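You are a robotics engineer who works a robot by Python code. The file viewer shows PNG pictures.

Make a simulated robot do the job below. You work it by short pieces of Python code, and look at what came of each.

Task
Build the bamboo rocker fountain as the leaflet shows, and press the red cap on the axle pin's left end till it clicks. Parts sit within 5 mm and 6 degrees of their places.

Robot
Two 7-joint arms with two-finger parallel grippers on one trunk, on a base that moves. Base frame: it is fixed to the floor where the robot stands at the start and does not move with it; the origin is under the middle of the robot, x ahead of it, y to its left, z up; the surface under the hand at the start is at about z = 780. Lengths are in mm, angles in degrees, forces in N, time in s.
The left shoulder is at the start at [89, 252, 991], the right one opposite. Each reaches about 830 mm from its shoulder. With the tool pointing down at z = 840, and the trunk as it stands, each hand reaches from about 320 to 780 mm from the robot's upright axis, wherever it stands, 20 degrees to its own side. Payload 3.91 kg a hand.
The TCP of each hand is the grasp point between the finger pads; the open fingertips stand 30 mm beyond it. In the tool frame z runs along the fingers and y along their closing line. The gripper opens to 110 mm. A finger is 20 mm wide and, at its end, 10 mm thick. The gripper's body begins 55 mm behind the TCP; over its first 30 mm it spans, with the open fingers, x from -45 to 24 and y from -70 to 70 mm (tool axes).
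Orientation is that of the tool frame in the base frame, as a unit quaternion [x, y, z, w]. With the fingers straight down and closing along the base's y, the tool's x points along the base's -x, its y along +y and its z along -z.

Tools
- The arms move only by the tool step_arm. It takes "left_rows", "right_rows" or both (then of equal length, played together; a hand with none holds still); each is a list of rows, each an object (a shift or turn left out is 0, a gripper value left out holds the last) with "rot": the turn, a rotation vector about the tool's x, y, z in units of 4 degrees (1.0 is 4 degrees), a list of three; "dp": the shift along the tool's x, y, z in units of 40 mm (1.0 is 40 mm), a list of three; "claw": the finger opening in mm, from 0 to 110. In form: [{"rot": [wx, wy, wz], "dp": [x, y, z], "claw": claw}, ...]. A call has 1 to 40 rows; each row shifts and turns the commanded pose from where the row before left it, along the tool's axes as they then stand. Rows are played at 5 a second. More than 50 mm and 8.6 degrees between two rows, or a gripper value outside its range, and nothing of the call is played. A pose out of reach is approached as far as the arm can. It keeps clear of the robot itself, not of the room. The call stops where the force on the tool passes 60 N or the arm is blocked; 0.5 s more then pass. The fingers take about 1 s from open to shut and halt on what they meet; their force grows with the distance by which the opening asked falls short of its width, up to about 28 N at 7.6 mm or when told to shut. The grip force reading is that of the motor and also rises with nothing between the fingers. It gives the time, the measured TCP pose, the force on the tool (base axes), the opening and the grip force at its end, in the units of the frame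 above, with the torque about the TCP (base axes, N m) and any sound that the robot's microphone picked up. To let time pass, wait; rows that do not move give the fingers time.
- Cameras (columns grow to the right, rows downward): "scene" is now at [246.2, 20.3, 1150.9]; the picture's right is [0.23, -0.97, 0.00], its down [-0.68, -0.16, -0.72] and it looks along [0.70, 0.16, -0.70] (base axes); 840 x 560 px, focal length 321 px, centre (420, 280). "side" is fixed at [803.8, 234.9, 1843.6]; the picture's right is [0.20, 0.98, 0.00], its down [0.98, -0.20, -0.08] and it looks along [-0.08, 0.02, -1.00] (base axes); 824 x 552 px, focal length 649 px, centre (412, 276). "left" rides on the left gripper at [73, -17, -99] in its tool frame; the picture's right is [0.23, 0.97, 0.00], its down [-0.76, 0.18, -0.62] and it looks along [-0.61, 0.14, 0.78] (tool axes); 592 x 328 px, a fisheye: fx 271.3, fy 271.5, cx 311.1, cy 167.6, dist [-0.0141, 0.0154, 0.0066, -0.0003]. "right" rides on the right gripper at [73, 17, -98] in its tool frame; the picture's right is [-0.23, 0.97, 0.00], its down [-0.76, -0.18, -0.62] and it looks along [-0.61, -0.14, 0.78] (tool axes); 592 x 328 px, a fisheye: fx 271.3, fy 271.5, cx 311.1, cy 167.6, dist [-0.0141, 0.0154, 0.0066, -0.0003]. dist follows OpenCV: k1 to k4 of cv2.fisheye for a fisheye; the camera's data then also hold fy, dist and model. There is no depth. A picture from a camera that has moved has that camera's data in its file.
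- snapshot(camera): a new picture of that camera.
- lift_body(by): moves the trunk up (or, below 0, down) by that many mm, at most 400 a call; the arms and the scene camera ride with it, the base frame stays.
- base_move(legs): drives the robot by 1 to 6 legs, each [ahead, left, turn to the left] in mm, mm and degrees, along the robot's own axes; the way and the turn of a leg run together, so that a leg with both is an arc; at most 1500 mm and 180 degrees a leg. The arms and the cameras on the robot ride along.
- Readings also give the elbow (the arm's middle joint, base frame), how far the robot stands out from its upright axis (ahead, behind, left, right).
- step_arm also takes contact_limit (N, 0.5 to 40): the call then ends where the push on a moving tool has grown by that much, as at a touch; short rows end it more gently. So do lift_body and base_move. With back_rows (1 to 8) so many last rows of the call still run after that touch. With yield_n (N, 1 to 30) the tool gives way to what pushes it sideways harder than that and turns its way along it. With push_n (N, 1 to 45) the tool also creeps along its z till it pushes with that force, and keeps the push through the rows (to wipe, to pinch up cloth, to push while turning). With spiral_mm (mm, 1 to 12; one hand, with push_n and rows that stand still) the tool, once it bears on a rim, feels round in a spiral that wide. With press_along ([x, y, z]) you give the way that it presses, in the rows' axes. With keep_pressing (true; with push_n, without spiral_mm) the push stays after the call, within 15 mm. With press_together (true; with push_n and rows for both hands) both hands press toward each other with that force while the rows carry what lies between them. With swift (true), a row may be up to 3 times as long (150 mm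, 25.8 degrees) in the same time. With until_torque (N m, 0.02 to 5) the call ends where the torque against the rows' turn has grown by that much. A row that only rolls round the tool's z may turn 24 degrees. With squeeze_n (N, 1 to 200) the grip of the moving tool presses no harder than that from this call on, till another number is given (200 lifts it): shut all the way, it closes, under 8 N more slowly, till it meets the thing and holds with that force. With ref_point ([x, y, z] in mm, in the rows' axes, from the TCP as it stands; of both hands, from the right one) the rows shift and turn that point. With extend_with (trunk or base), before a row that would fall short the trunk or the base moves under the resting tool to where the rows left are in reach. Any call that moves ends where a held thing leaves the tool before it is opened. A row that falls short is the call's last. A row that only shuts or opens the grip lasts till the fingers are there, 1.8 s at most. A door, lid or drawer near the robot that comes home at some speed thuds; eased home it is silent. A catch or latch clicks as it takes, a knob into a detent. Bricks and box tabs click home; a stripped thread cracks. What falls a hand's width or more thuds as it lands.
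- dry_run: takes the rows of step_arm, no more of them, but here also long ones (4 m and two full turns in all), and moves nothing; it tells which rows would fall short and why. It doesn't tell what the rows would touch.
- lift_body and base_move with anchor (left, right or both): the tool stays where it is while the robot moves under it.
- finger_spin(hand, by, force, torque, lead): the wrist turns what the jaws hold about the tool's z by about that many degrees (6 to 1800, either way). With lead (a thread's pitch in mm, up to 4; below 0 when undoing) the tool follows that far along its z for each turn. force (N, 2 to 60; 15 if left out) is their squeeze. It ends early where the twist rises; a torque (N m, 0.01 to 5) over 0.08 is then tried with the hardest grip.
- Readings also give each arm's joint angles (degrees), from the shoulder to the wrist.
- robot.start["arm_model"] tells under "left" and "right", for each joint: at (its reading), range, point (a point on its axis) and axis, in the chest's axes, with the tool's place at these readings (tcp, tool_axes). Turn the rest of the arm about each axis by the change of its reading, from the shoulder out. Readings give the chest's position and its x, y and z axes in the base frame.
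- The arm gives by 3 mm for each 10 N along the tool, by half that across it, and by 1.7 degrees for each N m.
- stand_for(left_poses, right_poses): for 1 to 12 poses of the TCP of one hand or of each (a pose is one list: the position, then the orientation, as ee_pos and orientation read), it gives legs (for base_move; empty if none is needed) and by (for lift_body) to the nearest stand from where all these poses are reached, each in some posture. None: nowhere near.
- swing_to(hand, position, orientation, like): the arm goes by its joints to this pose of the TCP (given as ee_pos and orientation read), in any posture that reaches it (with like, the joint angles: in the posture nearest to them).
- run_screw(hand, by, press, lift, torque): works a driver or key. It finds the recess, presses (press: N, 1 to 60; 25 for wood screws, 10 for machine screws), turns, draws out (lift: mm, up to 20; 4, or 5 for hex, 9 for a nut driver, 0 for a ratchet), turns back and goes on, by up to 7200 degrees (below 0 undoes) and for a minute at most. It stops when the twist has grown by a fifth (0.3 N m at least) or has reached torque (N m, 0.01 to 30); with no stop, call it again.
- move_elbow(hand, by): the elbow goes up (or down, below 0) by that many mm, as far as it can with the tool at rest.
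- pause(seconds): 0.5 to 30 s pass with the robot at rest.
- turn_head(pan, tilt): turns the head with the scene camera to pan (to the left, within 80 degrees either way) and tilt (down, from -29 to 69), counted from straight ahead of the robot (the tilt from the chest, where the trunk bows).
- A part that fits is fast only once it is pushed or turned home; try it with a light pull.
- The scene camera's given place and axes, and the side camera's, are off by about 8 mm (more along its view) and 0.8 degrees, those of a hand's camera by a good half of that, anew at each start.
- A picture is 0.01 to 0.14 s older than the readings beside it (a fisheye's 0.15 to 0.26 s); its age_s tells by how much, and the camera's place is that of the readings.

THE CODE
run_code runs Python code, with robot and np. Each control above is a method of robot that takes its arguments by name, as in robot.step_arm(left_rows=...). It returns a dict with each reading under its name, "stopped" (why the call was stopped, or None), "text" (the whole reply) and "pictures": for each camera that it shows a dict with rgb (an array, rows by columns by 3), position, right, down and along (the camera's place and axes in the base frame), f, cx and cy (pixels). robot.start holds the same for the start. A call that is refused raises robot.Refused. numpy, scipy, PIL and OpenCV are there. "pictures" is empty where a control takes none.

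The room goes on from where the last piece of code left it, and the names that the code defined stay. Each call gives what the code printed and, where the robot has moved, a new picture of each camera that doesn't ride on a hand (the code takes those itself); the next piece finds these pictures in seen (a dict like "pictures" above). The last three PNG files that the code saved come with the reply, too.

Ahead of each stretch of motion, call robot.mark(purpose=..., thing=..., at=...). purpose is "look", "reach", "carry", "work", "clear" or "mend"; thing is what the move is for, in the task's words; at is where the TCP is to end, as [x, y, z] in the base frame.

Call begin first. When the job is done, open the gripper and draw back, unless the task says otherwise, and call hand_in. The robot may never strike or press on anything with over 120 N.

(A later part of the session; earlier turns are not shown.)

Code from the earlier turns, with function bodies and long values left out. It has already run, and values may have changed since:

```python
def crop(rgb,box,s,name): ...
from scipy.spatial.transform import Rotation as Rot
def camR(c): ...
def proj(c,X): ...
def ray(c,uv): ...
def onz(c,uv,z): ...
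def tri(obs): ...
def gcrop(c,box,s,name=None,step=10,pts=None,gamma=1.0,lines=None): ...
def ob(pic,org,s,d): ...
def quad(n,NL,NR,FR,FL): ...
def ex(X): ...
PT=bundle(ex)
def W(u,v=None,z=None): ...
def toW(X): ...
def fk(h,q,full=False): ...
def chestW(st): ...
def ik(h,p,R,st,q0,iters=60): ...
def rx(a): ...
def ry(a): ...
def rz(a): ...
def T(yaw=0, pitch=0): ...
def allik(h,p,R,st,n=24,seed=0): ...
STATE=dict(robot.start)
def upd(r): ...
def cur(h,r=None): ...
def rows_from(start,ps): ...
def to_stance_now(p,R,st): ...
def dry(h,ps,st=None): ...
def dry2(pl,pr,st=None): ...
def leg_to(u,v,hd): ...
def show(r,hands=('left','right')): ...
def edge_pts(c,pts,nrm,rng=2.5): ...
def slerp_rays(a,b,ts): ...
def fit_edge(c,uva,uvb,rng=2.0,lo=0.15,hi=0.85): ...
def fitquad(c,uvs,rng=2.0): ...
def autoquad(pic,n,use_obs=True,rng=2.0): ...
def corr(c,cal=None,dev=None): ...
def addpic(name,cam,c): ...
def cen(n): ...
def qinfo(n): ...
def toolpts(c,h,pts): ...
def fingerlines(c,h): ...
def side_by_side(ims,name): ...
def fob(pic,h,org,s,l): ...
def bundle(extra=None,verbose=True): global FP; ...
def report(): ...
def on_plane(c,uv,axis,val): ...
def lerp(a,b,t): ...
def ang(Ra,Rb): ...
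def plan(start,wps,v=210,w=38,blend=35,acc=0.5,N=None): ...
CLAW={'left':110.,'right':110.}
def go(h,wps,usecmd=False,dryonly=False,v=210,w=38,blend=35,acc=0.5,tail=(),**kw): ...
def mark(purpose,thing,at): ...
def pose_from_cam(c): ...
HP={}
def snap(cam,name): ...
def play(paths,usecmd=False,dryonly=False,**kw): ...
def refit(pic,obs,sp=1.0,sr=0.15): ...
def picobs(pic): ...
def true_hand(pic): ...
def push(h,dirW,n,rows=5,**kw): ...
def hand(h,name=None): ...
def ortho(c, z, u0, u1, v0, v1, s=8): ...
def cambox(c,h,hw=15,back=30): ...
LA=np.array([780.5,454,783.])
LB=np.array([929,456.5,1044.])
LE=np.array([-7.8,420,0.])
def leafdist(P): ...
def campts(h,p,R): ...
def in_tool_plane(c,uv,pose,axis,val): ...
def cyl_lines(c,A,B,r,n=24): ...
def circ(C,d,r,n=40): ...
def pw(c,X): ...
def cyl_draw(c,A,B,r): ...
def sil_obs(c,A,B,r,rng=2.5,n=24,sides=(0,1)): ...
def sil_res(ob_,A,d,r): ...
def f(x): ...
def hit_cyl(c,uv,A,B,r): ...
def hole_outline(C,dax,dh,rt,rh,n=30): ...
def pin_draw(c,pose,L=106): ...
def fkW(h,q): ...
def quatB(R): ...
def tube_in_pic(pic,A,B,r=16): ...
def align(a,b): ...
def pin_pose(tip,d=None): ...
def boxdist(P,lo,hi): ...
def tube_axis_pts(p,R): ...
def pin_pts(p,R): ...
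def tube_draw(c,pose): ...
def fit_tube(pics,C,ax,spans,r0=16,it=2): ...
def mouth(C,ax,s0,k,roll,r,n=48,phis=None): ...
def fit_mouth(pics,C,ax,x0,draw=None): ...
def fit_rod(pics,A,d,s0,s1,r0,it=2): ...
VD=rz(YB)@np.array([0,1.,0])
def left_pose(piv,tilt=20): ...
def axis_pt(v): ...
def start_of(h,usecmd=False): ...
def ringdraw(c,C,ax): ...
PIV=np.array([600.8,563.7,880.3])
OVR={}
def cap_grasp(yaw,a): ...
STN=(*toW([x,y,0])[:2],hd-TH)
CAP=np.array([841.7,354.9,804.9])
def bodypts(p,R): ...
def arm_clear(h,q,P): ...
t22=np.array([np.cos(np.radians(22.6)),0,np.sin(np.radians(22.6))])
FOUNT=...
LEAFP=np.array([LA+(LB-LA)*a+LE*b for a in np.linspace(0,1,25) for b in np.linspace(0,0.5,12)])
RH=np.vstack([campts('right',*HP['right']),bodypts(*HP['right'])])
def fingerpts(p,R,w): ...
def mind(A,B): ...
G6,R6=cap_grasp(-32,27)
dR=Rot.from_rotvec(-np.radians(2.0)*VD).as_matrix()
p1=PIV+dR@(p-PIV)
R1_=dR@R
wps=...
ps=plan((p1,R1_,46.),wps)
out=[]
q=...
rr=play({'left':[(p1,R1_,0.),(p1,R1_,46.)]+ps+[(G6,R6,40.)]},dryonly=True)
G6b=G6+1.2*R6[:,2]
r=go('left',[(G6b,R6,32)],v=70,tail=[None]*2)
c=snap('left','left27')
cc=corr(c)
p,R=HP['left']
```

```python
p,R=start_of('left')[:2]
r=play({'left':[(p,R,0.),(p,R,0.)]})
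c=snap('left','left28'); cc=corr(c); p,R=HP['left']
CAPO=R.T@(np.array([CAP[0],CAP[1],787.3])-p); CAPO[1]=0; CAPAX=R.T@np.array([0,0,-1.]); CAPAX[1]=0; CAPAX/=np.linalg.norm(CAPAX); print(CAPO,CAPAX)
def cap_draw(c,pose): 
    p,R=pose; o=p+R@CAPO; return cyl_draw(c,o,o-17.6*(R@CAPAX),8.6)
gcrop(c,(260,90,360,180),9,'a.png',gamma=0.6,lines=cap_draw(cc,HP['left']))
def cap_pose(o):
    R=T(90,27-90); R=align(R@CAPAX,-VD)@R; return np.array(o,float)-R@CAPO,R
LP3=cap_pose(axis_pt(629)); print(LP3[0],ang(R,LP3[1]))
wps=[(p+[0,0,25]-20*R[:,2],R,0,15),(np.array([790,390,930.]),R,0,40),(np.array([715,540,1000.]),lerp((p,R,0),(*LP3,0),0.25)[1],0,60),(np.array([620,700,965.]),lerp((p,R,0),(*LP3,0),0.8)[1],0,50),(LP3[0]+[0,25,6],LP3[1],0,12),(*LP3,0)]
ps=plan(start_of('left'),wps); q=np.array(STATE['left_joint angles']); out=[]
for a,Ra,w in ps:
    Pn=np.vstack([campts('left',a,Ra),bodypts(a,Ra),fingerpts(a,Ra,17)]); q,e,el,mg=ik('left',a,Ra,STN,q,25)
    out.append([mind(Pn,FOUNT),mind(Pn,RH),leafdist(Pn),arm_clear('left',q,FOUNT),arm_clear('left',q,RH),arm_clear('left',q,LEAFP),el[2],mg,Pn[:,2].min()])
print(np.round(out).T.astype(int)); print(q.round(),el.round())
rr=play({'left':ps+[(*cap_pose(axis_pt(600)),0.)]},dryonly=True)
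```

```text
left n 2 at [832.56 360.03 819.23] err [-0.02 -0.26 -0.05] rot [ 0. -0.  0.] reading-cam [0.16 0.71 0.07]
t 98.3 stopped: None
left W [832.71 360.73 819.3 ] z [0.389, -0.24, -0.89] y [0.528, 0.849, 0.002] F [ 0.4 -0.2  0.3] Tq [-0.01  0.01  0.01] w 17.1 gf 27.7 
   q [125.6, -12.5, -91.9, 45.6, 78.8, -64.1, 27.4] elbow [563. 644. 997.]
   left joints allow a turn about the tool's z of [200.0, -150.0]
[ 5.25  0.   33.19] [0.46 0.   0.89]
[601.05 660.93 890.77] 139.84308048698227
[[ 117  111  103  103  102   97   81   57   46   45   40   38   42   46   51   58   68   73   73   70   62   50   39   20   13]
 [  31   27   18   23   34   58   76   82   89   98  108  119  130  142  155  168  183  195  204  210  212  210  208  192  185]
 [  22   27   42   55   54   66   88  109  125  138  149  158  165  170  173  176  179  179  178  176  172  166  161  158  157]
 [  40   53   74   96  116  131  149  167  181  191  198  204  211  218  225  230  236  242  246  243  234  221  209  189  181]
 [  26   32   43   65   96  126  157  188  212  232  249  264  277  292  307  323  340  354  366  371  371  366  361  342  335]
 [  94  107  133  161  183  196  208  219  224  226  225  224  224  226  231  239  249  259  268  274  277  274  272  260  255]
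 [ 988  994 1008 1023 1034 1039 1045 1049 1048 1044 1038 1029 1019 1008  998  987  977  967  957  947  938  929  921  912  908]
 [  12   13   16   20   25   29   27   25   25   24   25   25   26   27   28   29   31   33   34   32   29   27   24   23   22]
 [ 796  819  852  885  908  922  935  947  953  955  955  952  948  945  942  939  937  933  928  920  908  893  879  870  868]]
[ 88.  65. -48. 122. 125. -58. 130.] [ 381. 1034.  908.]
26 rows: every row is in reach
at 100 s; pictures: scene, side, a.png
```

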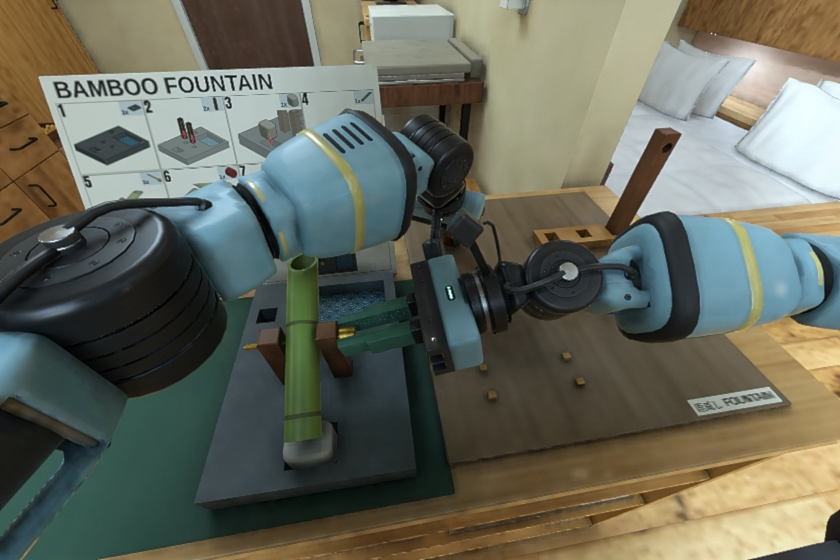

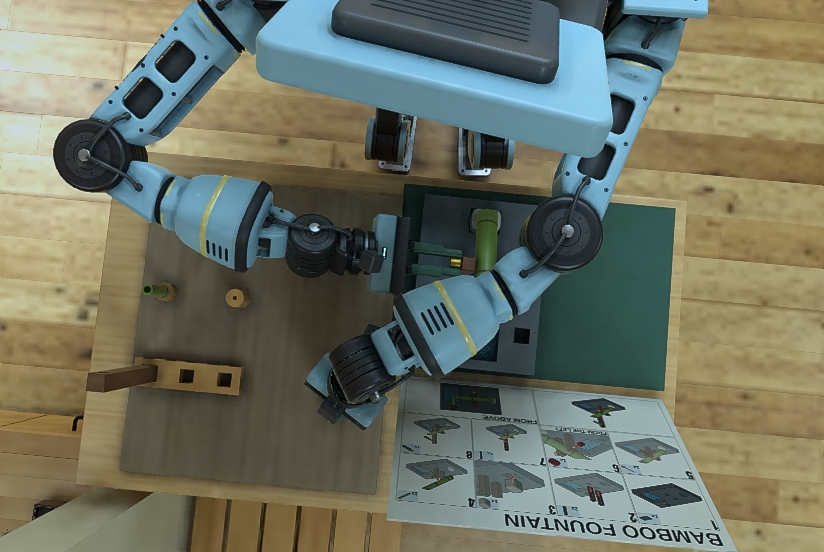

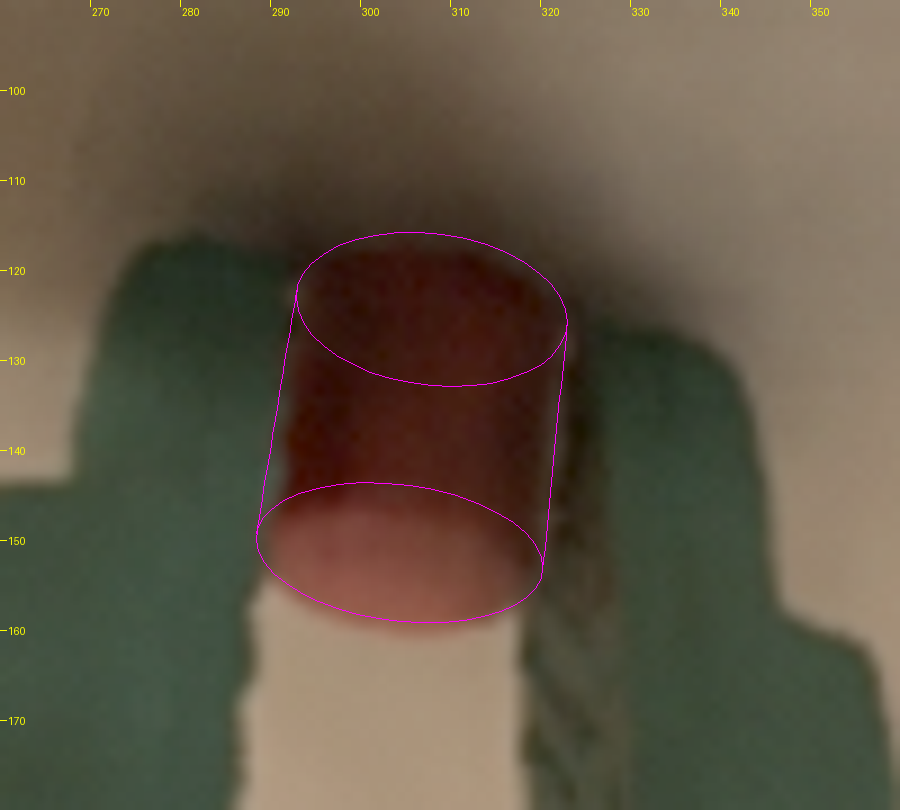

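```python
import inspect
for w in wps: print(np.round(toW(w[0]) if False else w[0],1), w[2:] )
print(LP3[0], OVR, CLAW)
print(HP)
```

```text
[824.8 364.8 862. ] (0, 15)
[790. 390. 930.] (0, 40)
[ 715.  540. 1000.] (0, 60)
[620. 700. 965.] (0, 50)
[601.1 685.9 896.8] (0, 12)
[601.1 660.9 890.8] (0,)
[601.05 660.93 890.77] {} {'left': 0.0, 'right': 0.0}
{'right': (array([599.07, 497.44, 886.11]), array([[ 0.  ,  1.  , -0.  ],
       [ 0.21,  0.  ,  0.98],
       [ 0.98, -0.01, -0.21]])), 'left': (array([832.55, 360.02, 819.23]), array([[-0.75,  0.53,  0.39],
       [ 0.47,  0.85, -0.24],
       [-0.46,  0.  , -0.89]]))}
at 100 s; pictures: none, as the robot has not moved
```

```python
mark('carry','red cap',LP3[0])
r=go('left',wps,tail=[None]*3)
show(r)
print(hand('left'))
cL=snap('left','cap1'); 
from PIL import Image
Image.fromarray(cL['rgb']).resize((1184,656),Image.LANCZOS).save('a.png')
```

```text
left n 28 at [600.84 660.85 890.6 ] err [-0.21 -0.08 -0.18] rot [-0.47  0.05 -0.1 ] reading-cam [-0.06 -1.39 -0.4 ]
t 106.7 stopped: None
left W [600.78 659.46 890.2 ] z [-0.004, -0.894, -0.448] y [-1.0, 0.003, 0.001] F [-1.1 -0.4 -0.3] Tq [0.03 0.02 0.03] w 17.1 gf 28.1 
   q [110.0, 69.1, -74.0, 120.4, 136.0, -50.4, 120.5] elbow [ 378. 1040.  959.]
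   left joints allow a turn about the tool's z of [310.0, -60.0]
t 106.7 stopped: None
left W [600.78 659.46 890.2 ] z [-0.004, -0.894, -0.448] y [-1.0, 0.003, 0.001] F [-1.1 -0.4 -0.3] Tq [0.03 0.02 0.03] w 17.1 gf 28.1 
   q [110.0, 69.1, -74.0, 120.4, 136.0, -50.4, 120.5] elbow [ 378. 1040.  959.]
right W [600.48 496.77 886.2 ] z [-0.005, 0.977, -0.212] y [1.0, 0.003, -0.008] F [-0.1 -2.1 -1.4] Tq [-0.05 -0.01  0.  ] w 16.6 gf 28.1 
   q [119.3, 46.9, -94.6, 123.4, -41.2, 13.2, -59.3] elbow [517.  17. 960.]
   left joints allow a turn about the tool's z of [310.0, -60.0]
{'position': array([ 803.72,  498.92, 1000.28]), 'right': array([-0.96,  0.2 ,  0.2 ]), 'down': array([ 0.1 ,  0.91, -0.4 ]), 'along': array([-0.26, -0.36, -0.89]), 'f': 271.3, 'cx': 311.1, 'cy': 167.6, 'fy': 271.5, 'dist': array([-0.01,  0.02,  0.01, -0.  ]), 'model': 'fisheye', 'age_s': 0.156, 'rgb': array([[[1, 0, 0],
        [0, 0, 0],
        [1, 0, 0],
        ...,
        [2, 1, 1],
        [0, 0, 1],
        [0, 0, 1]],

       [[0, 0, 0],
        [1, 0, 0],
        [1, 0, 0],
        ...,
        [0, 0, 0],
        [1, 1, 2],
        [0, 0, 1]],

       [[1, 1, 0],
        [0, 0, 0],
        [0, 0, 0],
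        ...,
        [0, 0, 0],
        [0, 0, 0],
        [0, 0, 1]],

       ...,

       [[0, 0, 0],
        [0, 0, 0],
        [0, 0, 0],
        ...,
        [0, 0, 0],
        [0, 0, 0],
        [0, 0, 0]],

       [[0, 0, 0],
        [0, 0, 0],
        [0, 0, 0],
        ...,
        [0, 0, 1],
        [0, 0, 0],
        [0, 0, 0]],

       [[0, 0, 0],
        [0, 0, 0],
        [0, 0, 0],
        ...,
        [0, 0, 0],
        [0, 0, 0],
        [1, 0, 1]]], shape=(328, 592, 3), dtype=uint8), 'cam': 'left', 'name': '_left', 'left_pose': (array([600.85, 660.85, 890.65]), array([[-0.  , -1.  , -0.  ],
       [-0.45,  0.  , -0.89],
       [ 0.89,  0.  , -0.45]])), 'left_w': 17.1}
at 108 s; pictures: scene, side, a.png
```

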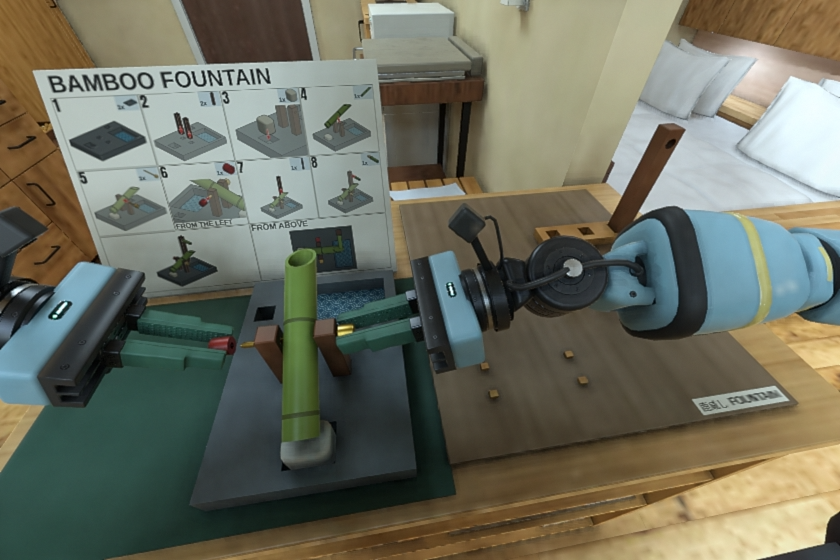

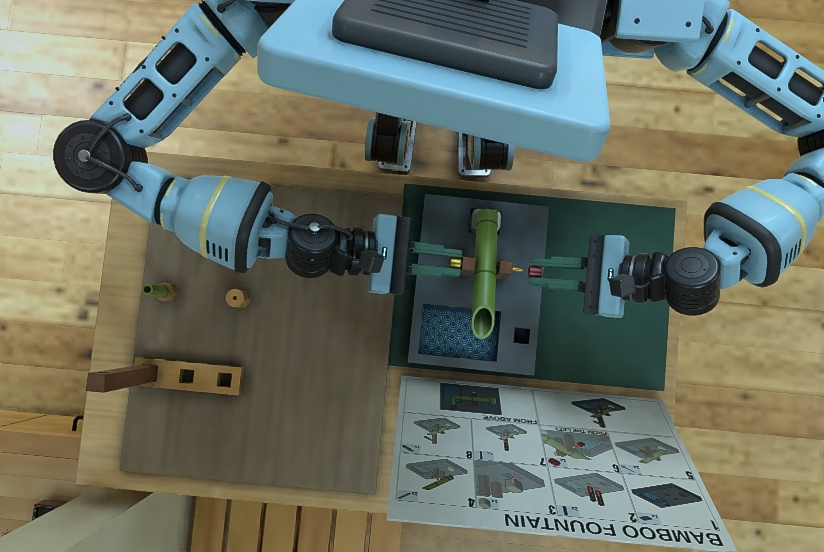

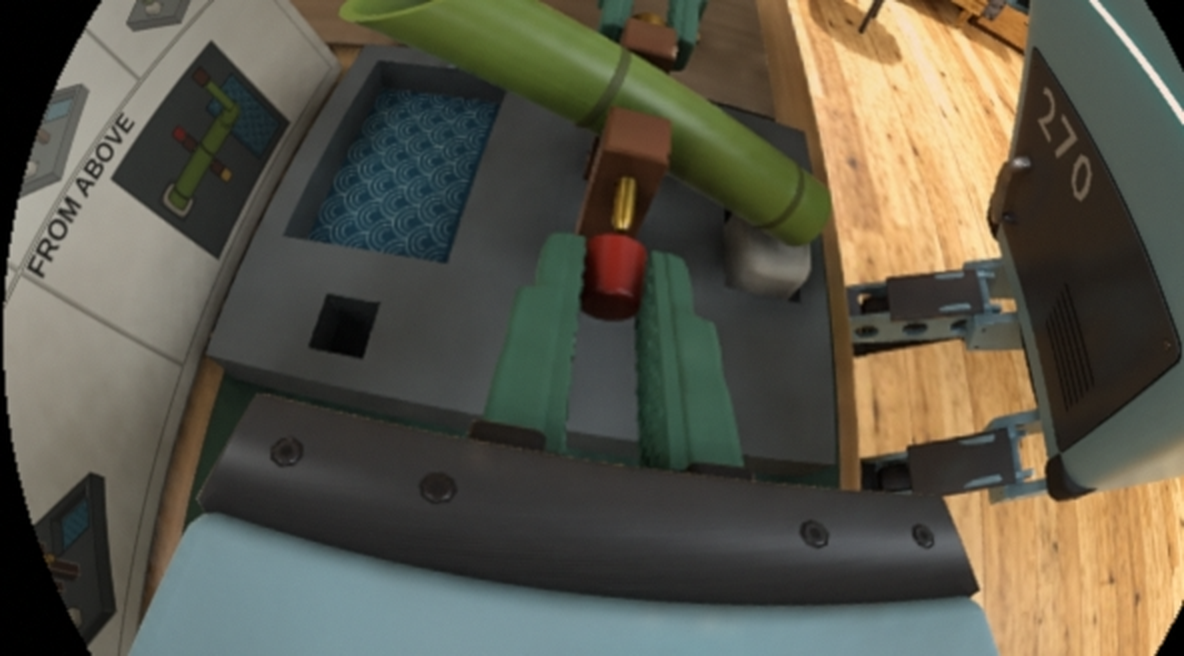

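```python
cS=snap('scene','cap1s'); cD=snap('side','cap1d')
print(type(cS), cS.keys() if isinstance(cS,dict) else '')
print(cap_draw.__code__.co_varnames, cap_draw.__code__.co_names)
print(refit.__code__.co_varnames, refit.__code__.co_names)
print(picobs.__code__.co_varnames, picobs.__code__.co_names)
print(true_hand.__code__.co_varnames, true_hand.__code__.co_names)
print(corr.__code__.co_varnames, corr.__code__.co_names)
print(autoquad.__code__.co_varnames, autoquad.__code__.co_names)
print(list(PT.keys()))
c=corr('cap1') if isinstance(corr.__code__.co_varnames[0],str) and False else None
gcrop(cL,(270,40,350,170),8,'a.png',gamma=0.7)
gcrop(cS,(195,310,295,370),10,'b.png',gamma=0.7)
gcrop(cD,(490,245,560,290),14,'c.png',gamma=0.7)
```

```text
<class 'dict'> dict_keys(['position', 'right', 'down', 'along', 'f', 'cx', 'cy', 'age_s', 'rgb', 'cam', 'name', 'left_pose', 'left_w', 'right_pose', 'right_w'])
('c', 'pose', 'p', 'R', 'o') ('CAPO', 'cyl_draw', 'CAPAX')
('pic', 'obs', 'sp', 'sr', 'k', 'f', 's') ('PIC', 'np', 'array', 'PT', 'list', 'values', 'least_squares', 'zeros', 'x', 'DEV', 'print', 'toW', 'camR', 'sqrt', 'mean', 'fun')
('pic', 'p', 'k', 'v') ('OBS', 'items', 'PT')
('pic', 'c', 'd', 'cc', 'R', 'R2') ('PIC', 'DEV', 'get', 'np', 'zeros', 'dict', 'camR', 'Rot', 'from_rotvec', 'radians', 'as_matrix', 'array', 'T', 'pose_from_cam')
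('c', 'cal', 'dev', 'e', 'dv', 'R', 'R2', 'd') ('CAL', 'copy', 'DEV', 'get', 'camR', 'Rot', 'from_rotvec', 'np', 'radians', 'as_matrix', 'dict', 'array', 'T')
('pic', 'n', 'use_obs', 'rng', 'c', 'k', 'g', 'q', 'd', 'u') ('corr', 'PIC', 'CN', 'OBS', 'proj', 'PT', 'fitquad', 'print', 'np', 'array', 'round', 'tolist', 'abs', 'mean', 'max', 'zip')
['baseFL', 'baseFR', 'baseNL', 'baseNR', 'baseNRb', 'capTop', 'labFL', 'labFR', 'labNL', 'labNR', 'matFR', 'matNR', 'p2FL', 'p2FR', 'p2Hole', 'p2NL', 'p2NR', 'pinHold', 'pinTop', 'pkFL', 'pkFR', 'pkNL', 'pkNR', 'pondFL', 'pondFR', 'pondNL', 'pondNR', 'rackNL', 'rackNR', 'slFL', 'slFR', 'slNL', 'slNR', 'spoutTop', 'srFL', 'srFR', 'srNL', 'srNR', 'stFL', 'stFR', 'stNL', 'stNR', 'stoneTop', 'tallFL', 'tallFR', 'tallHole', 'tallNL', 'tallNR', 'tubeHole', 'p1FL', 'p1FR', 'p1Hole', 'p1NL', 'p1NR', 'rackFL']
at 112 s; pictures: a.png, b.png, c.png
```

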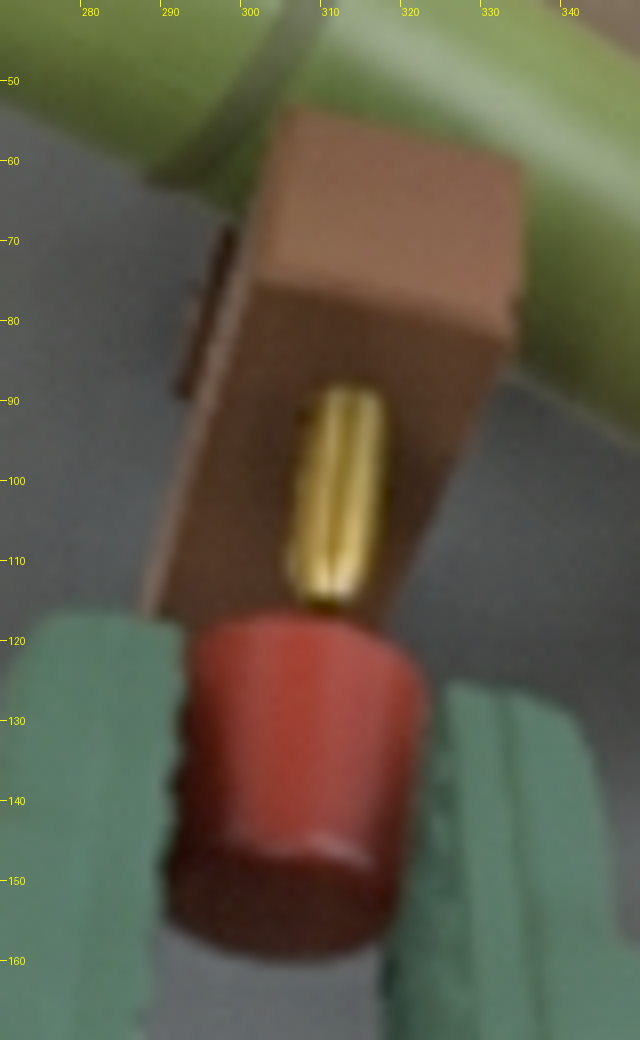

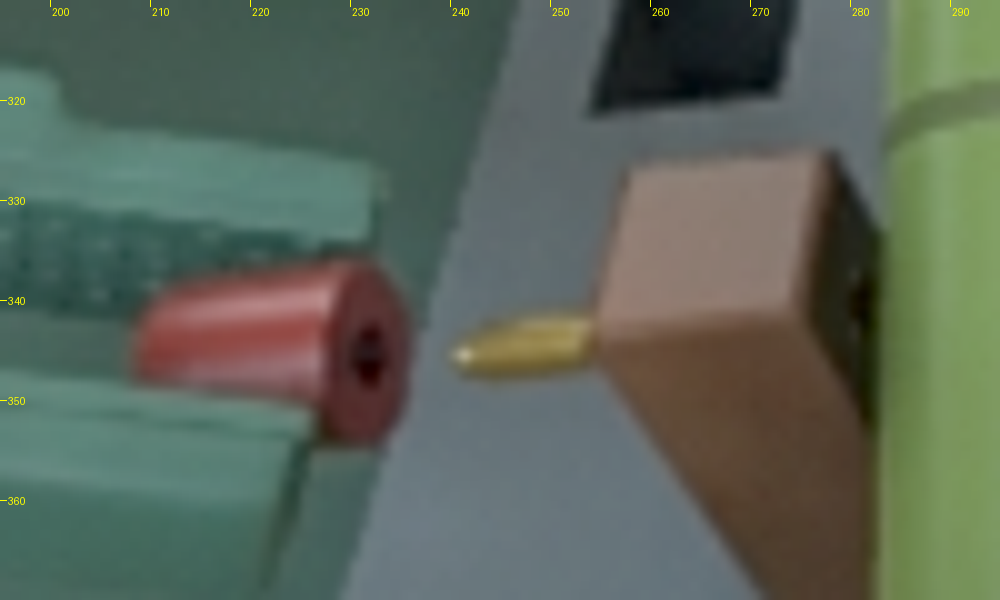

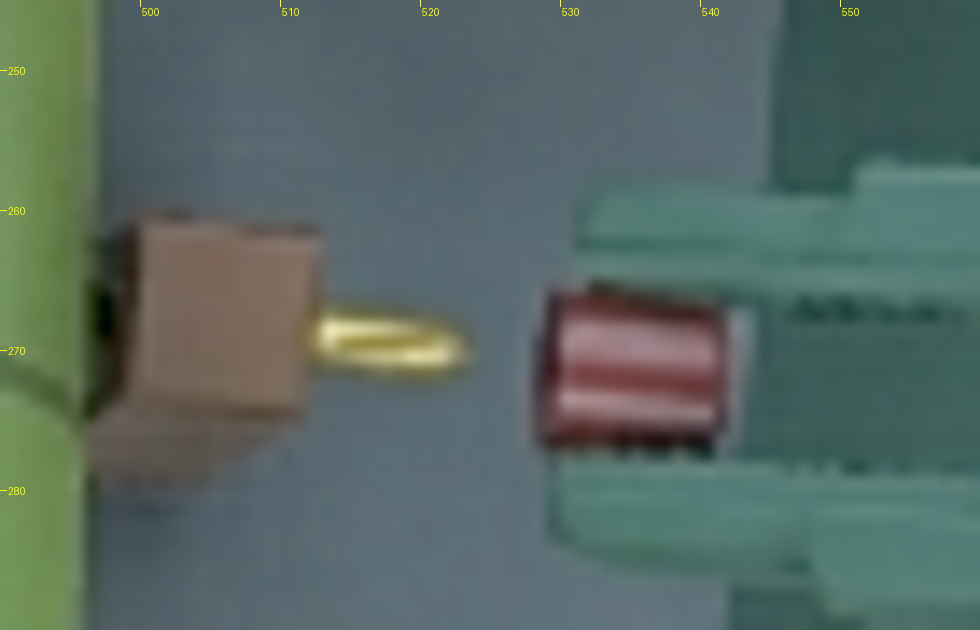

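```python
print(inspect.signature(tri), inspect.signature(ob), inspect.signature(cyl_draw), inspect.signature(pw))
s=corr(cS); d=corr(cD)
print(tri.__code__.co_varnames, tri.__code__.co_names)
try:
    A=tri([(s,(231.8,345.5)),(d,(528.9,271.4))]); B=tri([(s,(240.2,345.6)),(d,(523.3,270.0))])
    print(A,B)
except Exception as e: print(e)
autoquad('cap1','pond'); autoquad('cap1','st')
print(cap_draw(corr(cL),HP['left']).__class__)
```

```text
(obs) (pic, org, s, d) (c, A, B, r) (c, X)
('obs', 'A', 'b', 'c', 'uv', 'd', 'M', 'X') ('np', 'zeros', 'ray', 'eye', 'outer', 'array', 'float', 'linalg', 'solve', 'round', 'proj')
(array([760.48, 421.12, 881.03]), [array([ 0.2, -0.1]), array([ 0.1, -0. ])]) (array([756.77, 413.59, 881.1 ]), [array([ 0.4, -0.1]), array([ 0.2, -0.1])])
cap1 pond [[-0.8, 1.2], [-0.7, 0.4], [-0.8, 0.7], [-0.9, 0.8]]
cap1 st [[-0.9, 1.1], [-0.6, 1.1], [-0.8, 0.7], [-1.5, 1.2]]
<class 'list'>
at 112 s; pictures: none, as the robot has not moved
```

```python
print(toW(A[0]),toW(B[0]), VD, axis_pt(620))
ob('cap1',(270,40),8,{'slFR':(290,100),'slNR':(528,163),'slFL':(252,278),'slNL':(516,332)}) if False else None
refit('cap1',picobs('cap1'),0.6,0.12)
c=corr(cL); th=true_hand('cap1'); print(th, th[0]+th[1]@CAPO, th[1]@CAPAX)
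lines=cap_draw(c,th)+cyl_draw(c,axis_pt(602.6),axis_pt(617),2.5)
gcrop(cL,(270,70,350,170),9,'a.png',gamma=0.7,lines=lines,pts=None)
print(pw(c,toW(B[0])),pw(c,toW(A[0])))
```

```text
[600.3  628.74 881.03] [599.   620.44 881.1 ] [0. 1. 0.] [600.95 620.   880.3 ]
cap1 dev W [-0.2  -0.74 -0.14] rot [0.07 0.07 0.01] rms px 0.20649994675394903
(array([600.52, 659.96, 890.65]), array([[-0.  , -1.  , -0.01],
       [-0.45,  0.01, -0.89],
       [ 0.89,  0.  , -0.45]])) [600.34 627.93 880.48] [-0.   -1.    0.01]
[[311.69 114.16]] [[308.02 125.42]]
at 112 s; pictures: a.png
```

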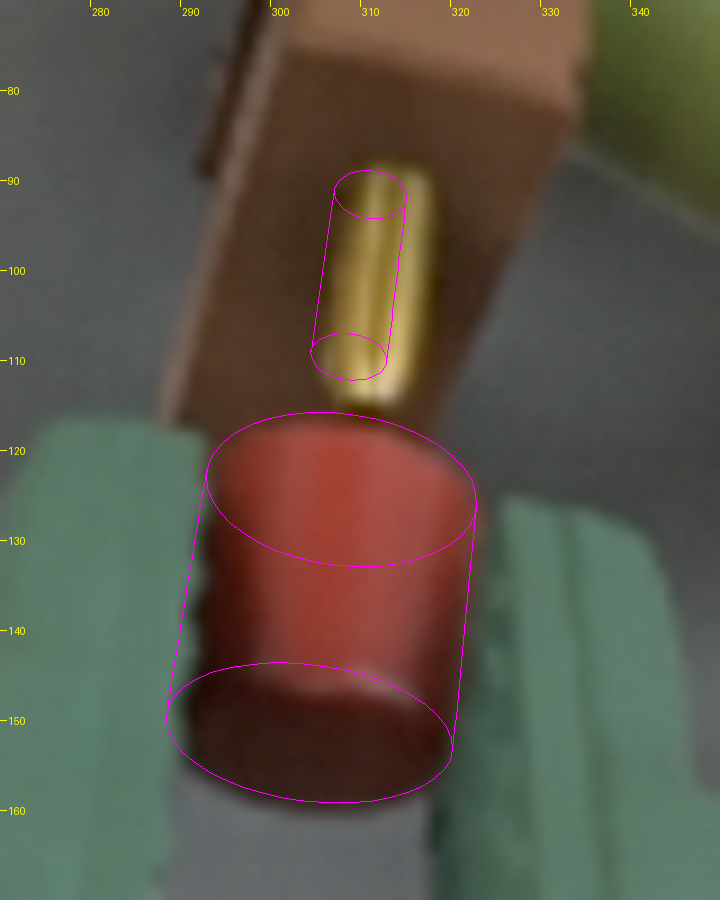

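```python
p0,R0=HP['left']; print(p0, start_of('left')[0])
pS,RS=start_of('left')[:2]
tgt=pS+np.array([-1.2,-24.0,0.1])
mark('carry','red cap',tgt)
r=go('left',[(pS+np.array([-1.2,-4.5,0.1]),RS,0,1),(tgt,RS,0)],v=15,acc=0.3,contact_limit=4,tail=[None]*3)
show(r); print(r['text'][:1500])
cL=snap('left','cap2'); cS=snap('scene','cap2s'); cD=snap('side','cap2d')
gcrop(cL,(270,60,350,170),8,'a.png',gamma=0.7)
gcrop(cS,(215,300,365,370),7,'b.png',gamma=0.7)
gcrop(cD,(440,245,560,290),9,'c.png',gamma=0.7)
```

```text
[600.85 660.85 890.64] [600.85 660.85 890.64]
left n 13 at [599.78 639.13 890.41] err [ 0.13  2.28 -0.33] rot [-0.02  0.07 -0.04] reading-cam [ 0.49  0.16 -0.31]
t 118.6 stopped: stopped in row 10 (left hand): the force on the tool changed by as much as was asked; the commanded pose now lies on the row's line, as far along as the tool got
left W [600.27 639.29 890.1 ] z [-0.006, -0.893, -0.45] y [-1.0, 0.005, 0.002] F [-0.8  0.2  0.3] Tq [ 0.02 -0.    0.  ] w 17.1 gf 27.8 
   q [112.9, 66.6, -77.2, 121.6, 134.1, -47.2, 123.5] elbow [ 390. 1034.  962.]
   left joints allow a turn about the tool's z of [310.0, -70.0]
   stopped in row 10 (left hand) the force on the tool changed by as much as was asked; the commanded pose now lies on the row's line, as far along as the tool got
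t 118.6 stopped: stopped in row 10 (left hand): the force on the tool changed by as much as was asked; the commanded pose now lies on the row's line, as far along as the tool got
left W [600.27 639.29 890.1 ] z [-0.006, -0.893, -0.45] y [-1.0, 0.005, 0.002] F [-0.8  0.2  0.3] Tq [ 0.02 -0.    0.  ] w 17.1 gf 27.8 
   q [112.9, 66.6, -77.2, 121.6, 134.1, -47.2, 123.5] elbow [ 390. 1034.  962.]
right W [600.76 494.87 885.3 ] z [-0.006, 0.977, -0.212] y [1.0, 0.005, -0.006] F [ 0.1 -1.6  0.3] Tq [-0.03 -0.03 -0.06] w 16.6 gf 27.9 
   q [119.4, 47.0, -94.5, 123.5, -41.2, 13.3, -59.3] elbow [512.  15. 959.]
   left joints allow a turn about the tool's z of [310.0, -70.0]
   stopped in row 10 (left hand) the force on the tool changed by as much as was asked; the commanded pose now lies on the row's line, as far along as the tool got
time: 118.6
left_ee_pos: [763.6, 431.2, 890.1]
left_orientation: [-0.503, 0.687, -0.309, -0.424]
left_wrist_force: [-0.7, 0.4, 0.3]
left_ft_torque: [0.02, -0.01, 0.0]
left_grip_width: 17.1
left_grip_force: 27.8
left_joint angles: [112.9, 66.6, -77.2, 121.6, 134.1, -47.2, 123.5]
left_elbow: [680.8, 871.0, 962.1]
right_ee_pos: [721.0, 293.2, 885.3]
right_orientation: [0.627, 0.461, 0.503, -0.375]
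right_wrist_force: [-0.4, -1.5, 0.3]
right_ft_torque: [-0.04, -0.02, -0.06]
right_grip_width: 16.6
right_grip_force: 27.9
right_joint angles: [119.4, 47.0, -94.5, 123.5, -41.2, 13.3, -59.3]
right_elbow: [493.5, -138.7, 959.0]
left joints allow a turn about the tool's z of: [310.0, -70.0]
trunk travel left (down, up): [-250.0, 265.0]
robot x, y, heading: [300.9, 411.6, -15.7]
stands out: [506.0, 321.0, 616.0, 541.0]
chest position: [369.7, 389.4, 1002.2]
chest axes: [[0.7771, -0.2166, -0.591], [0.2685, 0.9633, 0.0001], [0.5693, -0.1588, 0.8067]]
head pan, tilt: [-9.9, 46.1]
stopped in row 10 (left hand): the force on the tool changed by as much as was asked; the commanded pose now lies on the row's line, as far along as the tool got
at 121 s; pictures: scene, side, a.png, b.png, c.png
```

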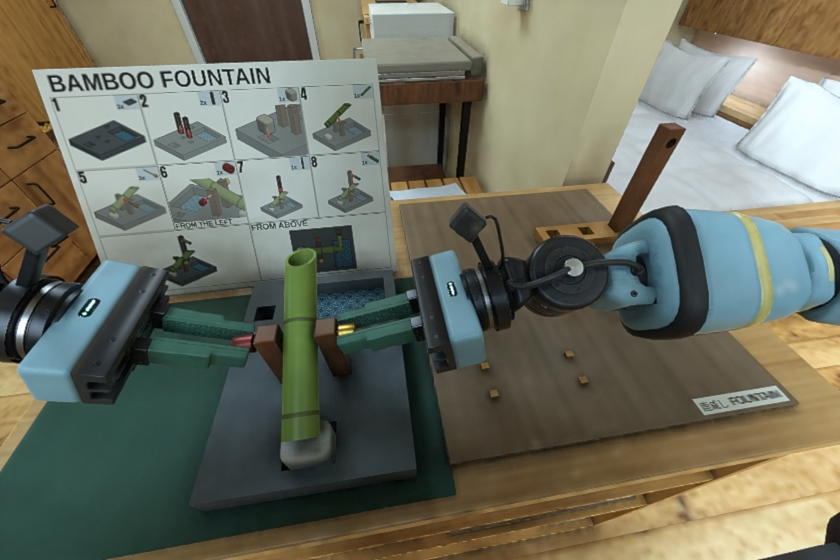

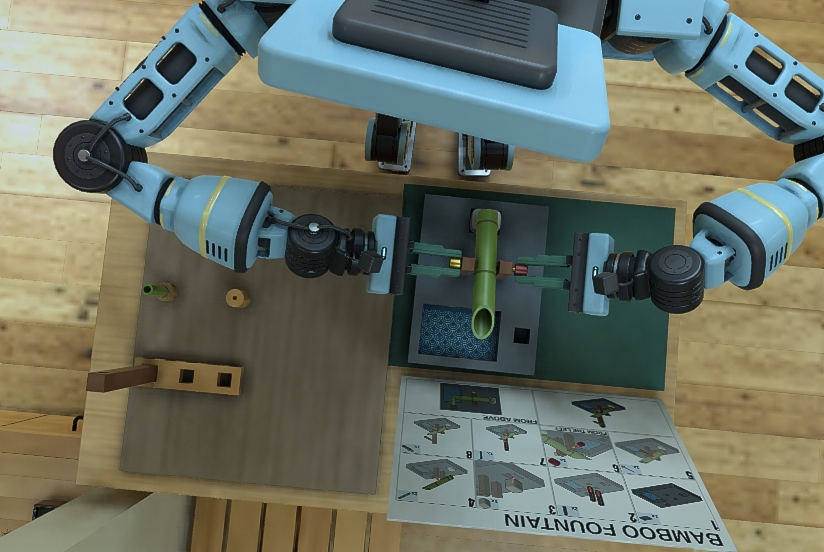

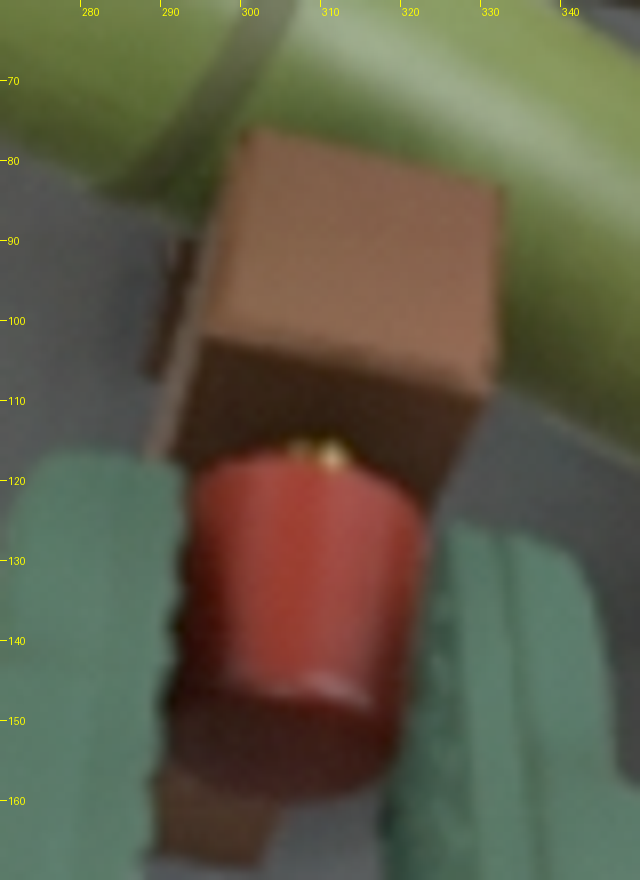

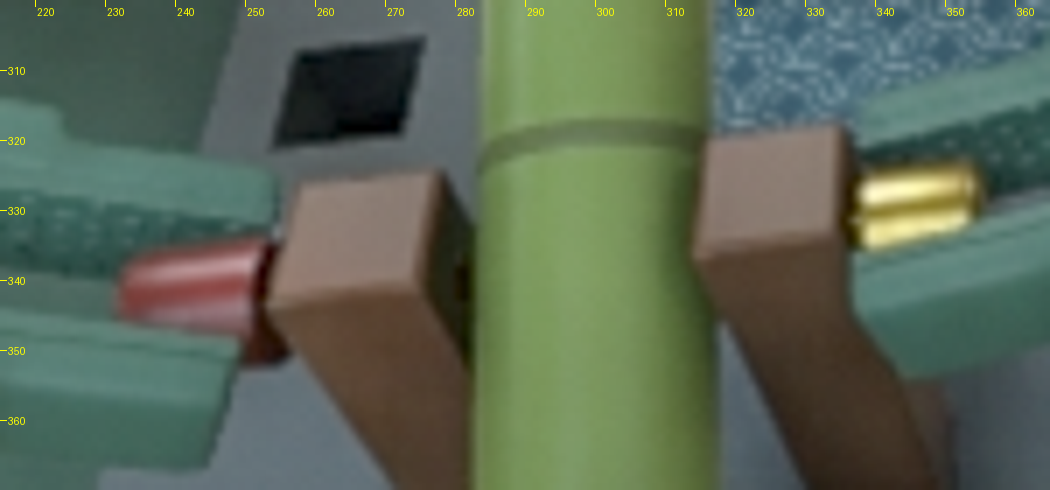

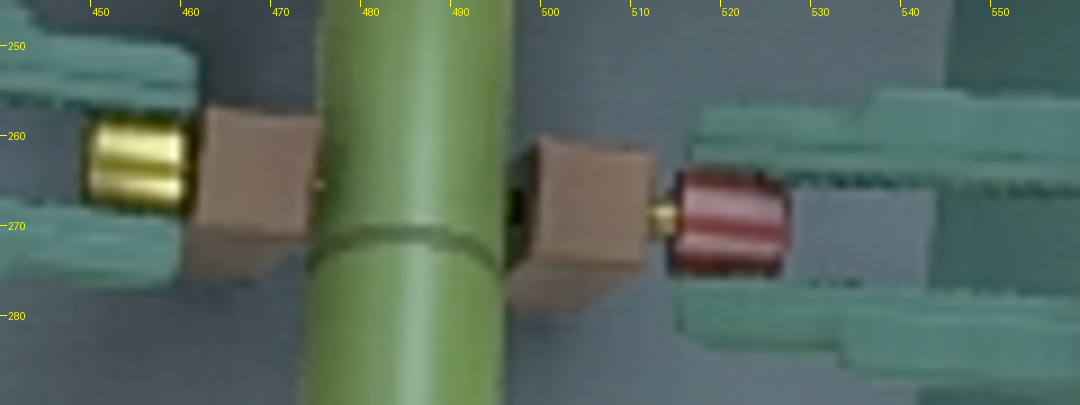

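```python
def squeeze(dl,dr,n=5,tail=3,**kw):
    pl,Rl=start_of('left')[:2]; pr,Rr=start_of('right')[:2]
    L=[(pl+np.array([0,-dl*min(1,(i+1)/n),0]),Rl,0) for i in range(n+tail)]
    Rw=[(pr+np.array([0,dr*min(1,(i+1)/n),0]),Rr,0) for i in range(n+tail)]
    return L,Rw
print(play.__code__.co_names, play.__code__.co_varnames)
print(start_of('left')[0], start_of('right')[0], STATE.keys() if isinstance(STATE,dict) else type(STATE))
def rawrows(h,dW,n,tail):
    R=HP[h][1]; d=R.T@np.array(dW,float)/n/40
    return [{'dp':d.tolist()} for _ in range(n)]+[{} for _ in range(tail)]
print(rawrows('left',[0,-6,0],5,3), rawrows('right',[0,3.5,0],5,3))
```

```text
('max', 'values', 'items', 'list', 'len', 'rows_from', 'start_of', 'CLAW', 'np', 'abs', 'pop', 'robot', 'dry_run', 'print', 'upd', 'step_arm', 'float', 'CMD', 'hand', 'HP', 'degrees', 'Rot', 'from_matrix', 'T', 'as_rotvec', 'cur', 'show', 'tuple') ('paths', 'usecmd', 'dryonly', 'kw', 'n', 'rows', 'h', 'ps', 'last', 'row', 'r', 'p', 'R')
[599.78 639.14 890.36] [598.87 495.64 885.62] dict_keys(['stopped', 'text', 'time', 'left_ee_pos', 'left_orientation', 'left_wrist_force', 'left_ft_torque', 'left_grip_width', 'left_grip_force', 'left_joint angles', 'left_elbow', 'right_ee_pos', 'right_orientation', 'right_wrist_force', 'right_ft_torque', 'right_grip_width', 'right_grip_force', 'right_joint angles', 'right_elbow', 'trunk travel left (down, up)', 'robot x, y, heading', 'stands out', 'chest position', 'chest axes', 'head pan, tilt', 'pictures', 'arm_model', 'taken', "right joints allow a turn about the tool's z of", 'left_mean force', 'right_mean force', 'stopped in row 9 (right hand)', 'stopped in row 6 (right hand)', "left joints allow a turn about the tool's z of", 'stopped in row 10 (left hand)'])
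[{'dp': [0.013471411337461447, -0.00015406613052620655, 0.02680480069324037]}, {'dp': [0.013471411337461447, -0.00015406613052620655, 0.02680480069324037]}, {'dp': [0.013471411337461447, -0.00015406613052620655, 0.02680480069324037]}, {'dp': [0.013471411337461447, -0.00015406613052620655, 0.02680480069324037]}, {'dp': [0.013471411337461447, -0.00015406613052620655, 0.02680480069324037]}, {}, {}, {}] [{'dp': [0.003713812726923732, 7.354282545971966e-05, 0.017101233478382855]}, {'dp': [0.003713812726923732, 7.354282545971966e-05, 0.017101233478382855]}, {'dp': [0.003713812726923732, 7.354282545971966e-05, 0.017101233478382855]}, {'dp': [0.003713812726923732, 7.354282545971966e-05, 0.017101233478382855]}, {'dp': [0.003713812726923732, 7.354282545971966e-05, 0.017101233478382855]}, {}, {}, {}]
at 124 s; pictures: none, as the robot has not moved
```

```python
mark('work','red cap',HP['left'][0]+np.array([0,-4,0]))
r=robot.step_arm(left_rows=rawrows('left',[0,-6.5,0],5,3),right_rows=rawrows('right',[0,3.7,0],5,3))
upd(r); show(r); print(r['text'])
cL=snap('left','cap3'); cS=snap('scene','cap3s'); cD=snap('side','cap3d')
gcrop(cL,(270,60,350,170),8,'a.png',gamma=0.7)
gcrop(cS,(215,300,365,370),7,'b.png',gamma=0.7)
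gcrop(cD,(440,245,560,290),9,'c.png',gamma=0.7)
```

```text
t 125.9 stopped: None
left W [601.61 638.35 891.1 ] z [-0.001, -0.889, -0.458] y [-1.0, 0.0, 0.001] F [-0.8 14.3 -0.6] Tq [ 0.08 -0.01 -0.02] w 17.1 gf 27.7 
   q [113.2, 66.3, -77.3, 121.6, 133.2, -47.1, 124.6] elbow [ 392. 1032.  960.]
right W [601.58 494.6  884.8 ] z [-0.003, 0.977, -0.212] y [1.0, 0.001, -0.006] F [  0.3 -15.1   0.2] Tq [-0.01 -0.   -0.04] w 16.6 gf 28.2 
   q [119.4, 47.2, -94.5, 123.4, -41.3, 13.3, -59.3] elbow [512.  15. 959.]
   left joints allow a turn about the tool's z of [310.0, -70.0]
   right joints allow a turn about the tool's z of [340.0, -140.0]
   heard snap
time: 125.9
left_ee_pos: [764.6, 429.9, 891.1]
left_orientation: [-0.506, 0.688, -0.308, -0.42]
left_wrist_force: [3.5, 13.9, -0.6]
left_mean force: [4.07, 13.27, -0.3]
left_ft_torque: [0.07, -0.03, -0.02]
left_grip_width: 17.1
left_grip_force: 27.7
left_joint angles: [113.2, 66.3, -77.3, 121.6, 133.2, -47.1, 124.6]
left_elbow: [682.2, 868.3, 959.9]
right_ee_pos: [721.7, 292.7, 884.8]
right_orientation: [0.628, 0.46, 0.504, -0.374]
right_wrist_force: [-4.2, -14.5, 0.2]
right_mean force: [-3.59, -13.41, -0.68]
right_ft_torque: [-0.01, 0.0, -0.04]
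right_grip_width: 16.6
right_grip_force: 28.2
right_joint angles: [119.4, 47.2, -94.5, 123.4, -41.3, 13.3, -59.3]
right_elbow: [493.5, -138.7, 959.0]
left joints allow a turn about the tool's z of: [310.0, -70.0]
right joints allow a turn about the tool's z of: [340.0, -140.0]
trunk travel left (down, up): [-250.0, 265.0]
robot x, y, heading: [300.9, 411.6, -15.7]
stands out: [506.0, 321.0, 616.0, 541.0]
chest position: [369.7, 389.5, 1002.2]
chest axes: [[0.777, -0.2166, -0.591], [0.2685, 0.9633, 0.0], [0.5693, -0.1587, 0.8066]]
head pan, tilt: [-9.9, 46.1]
heard: snap
at 128 s; pictures: scene, side, a.png, b.png, c.png
```

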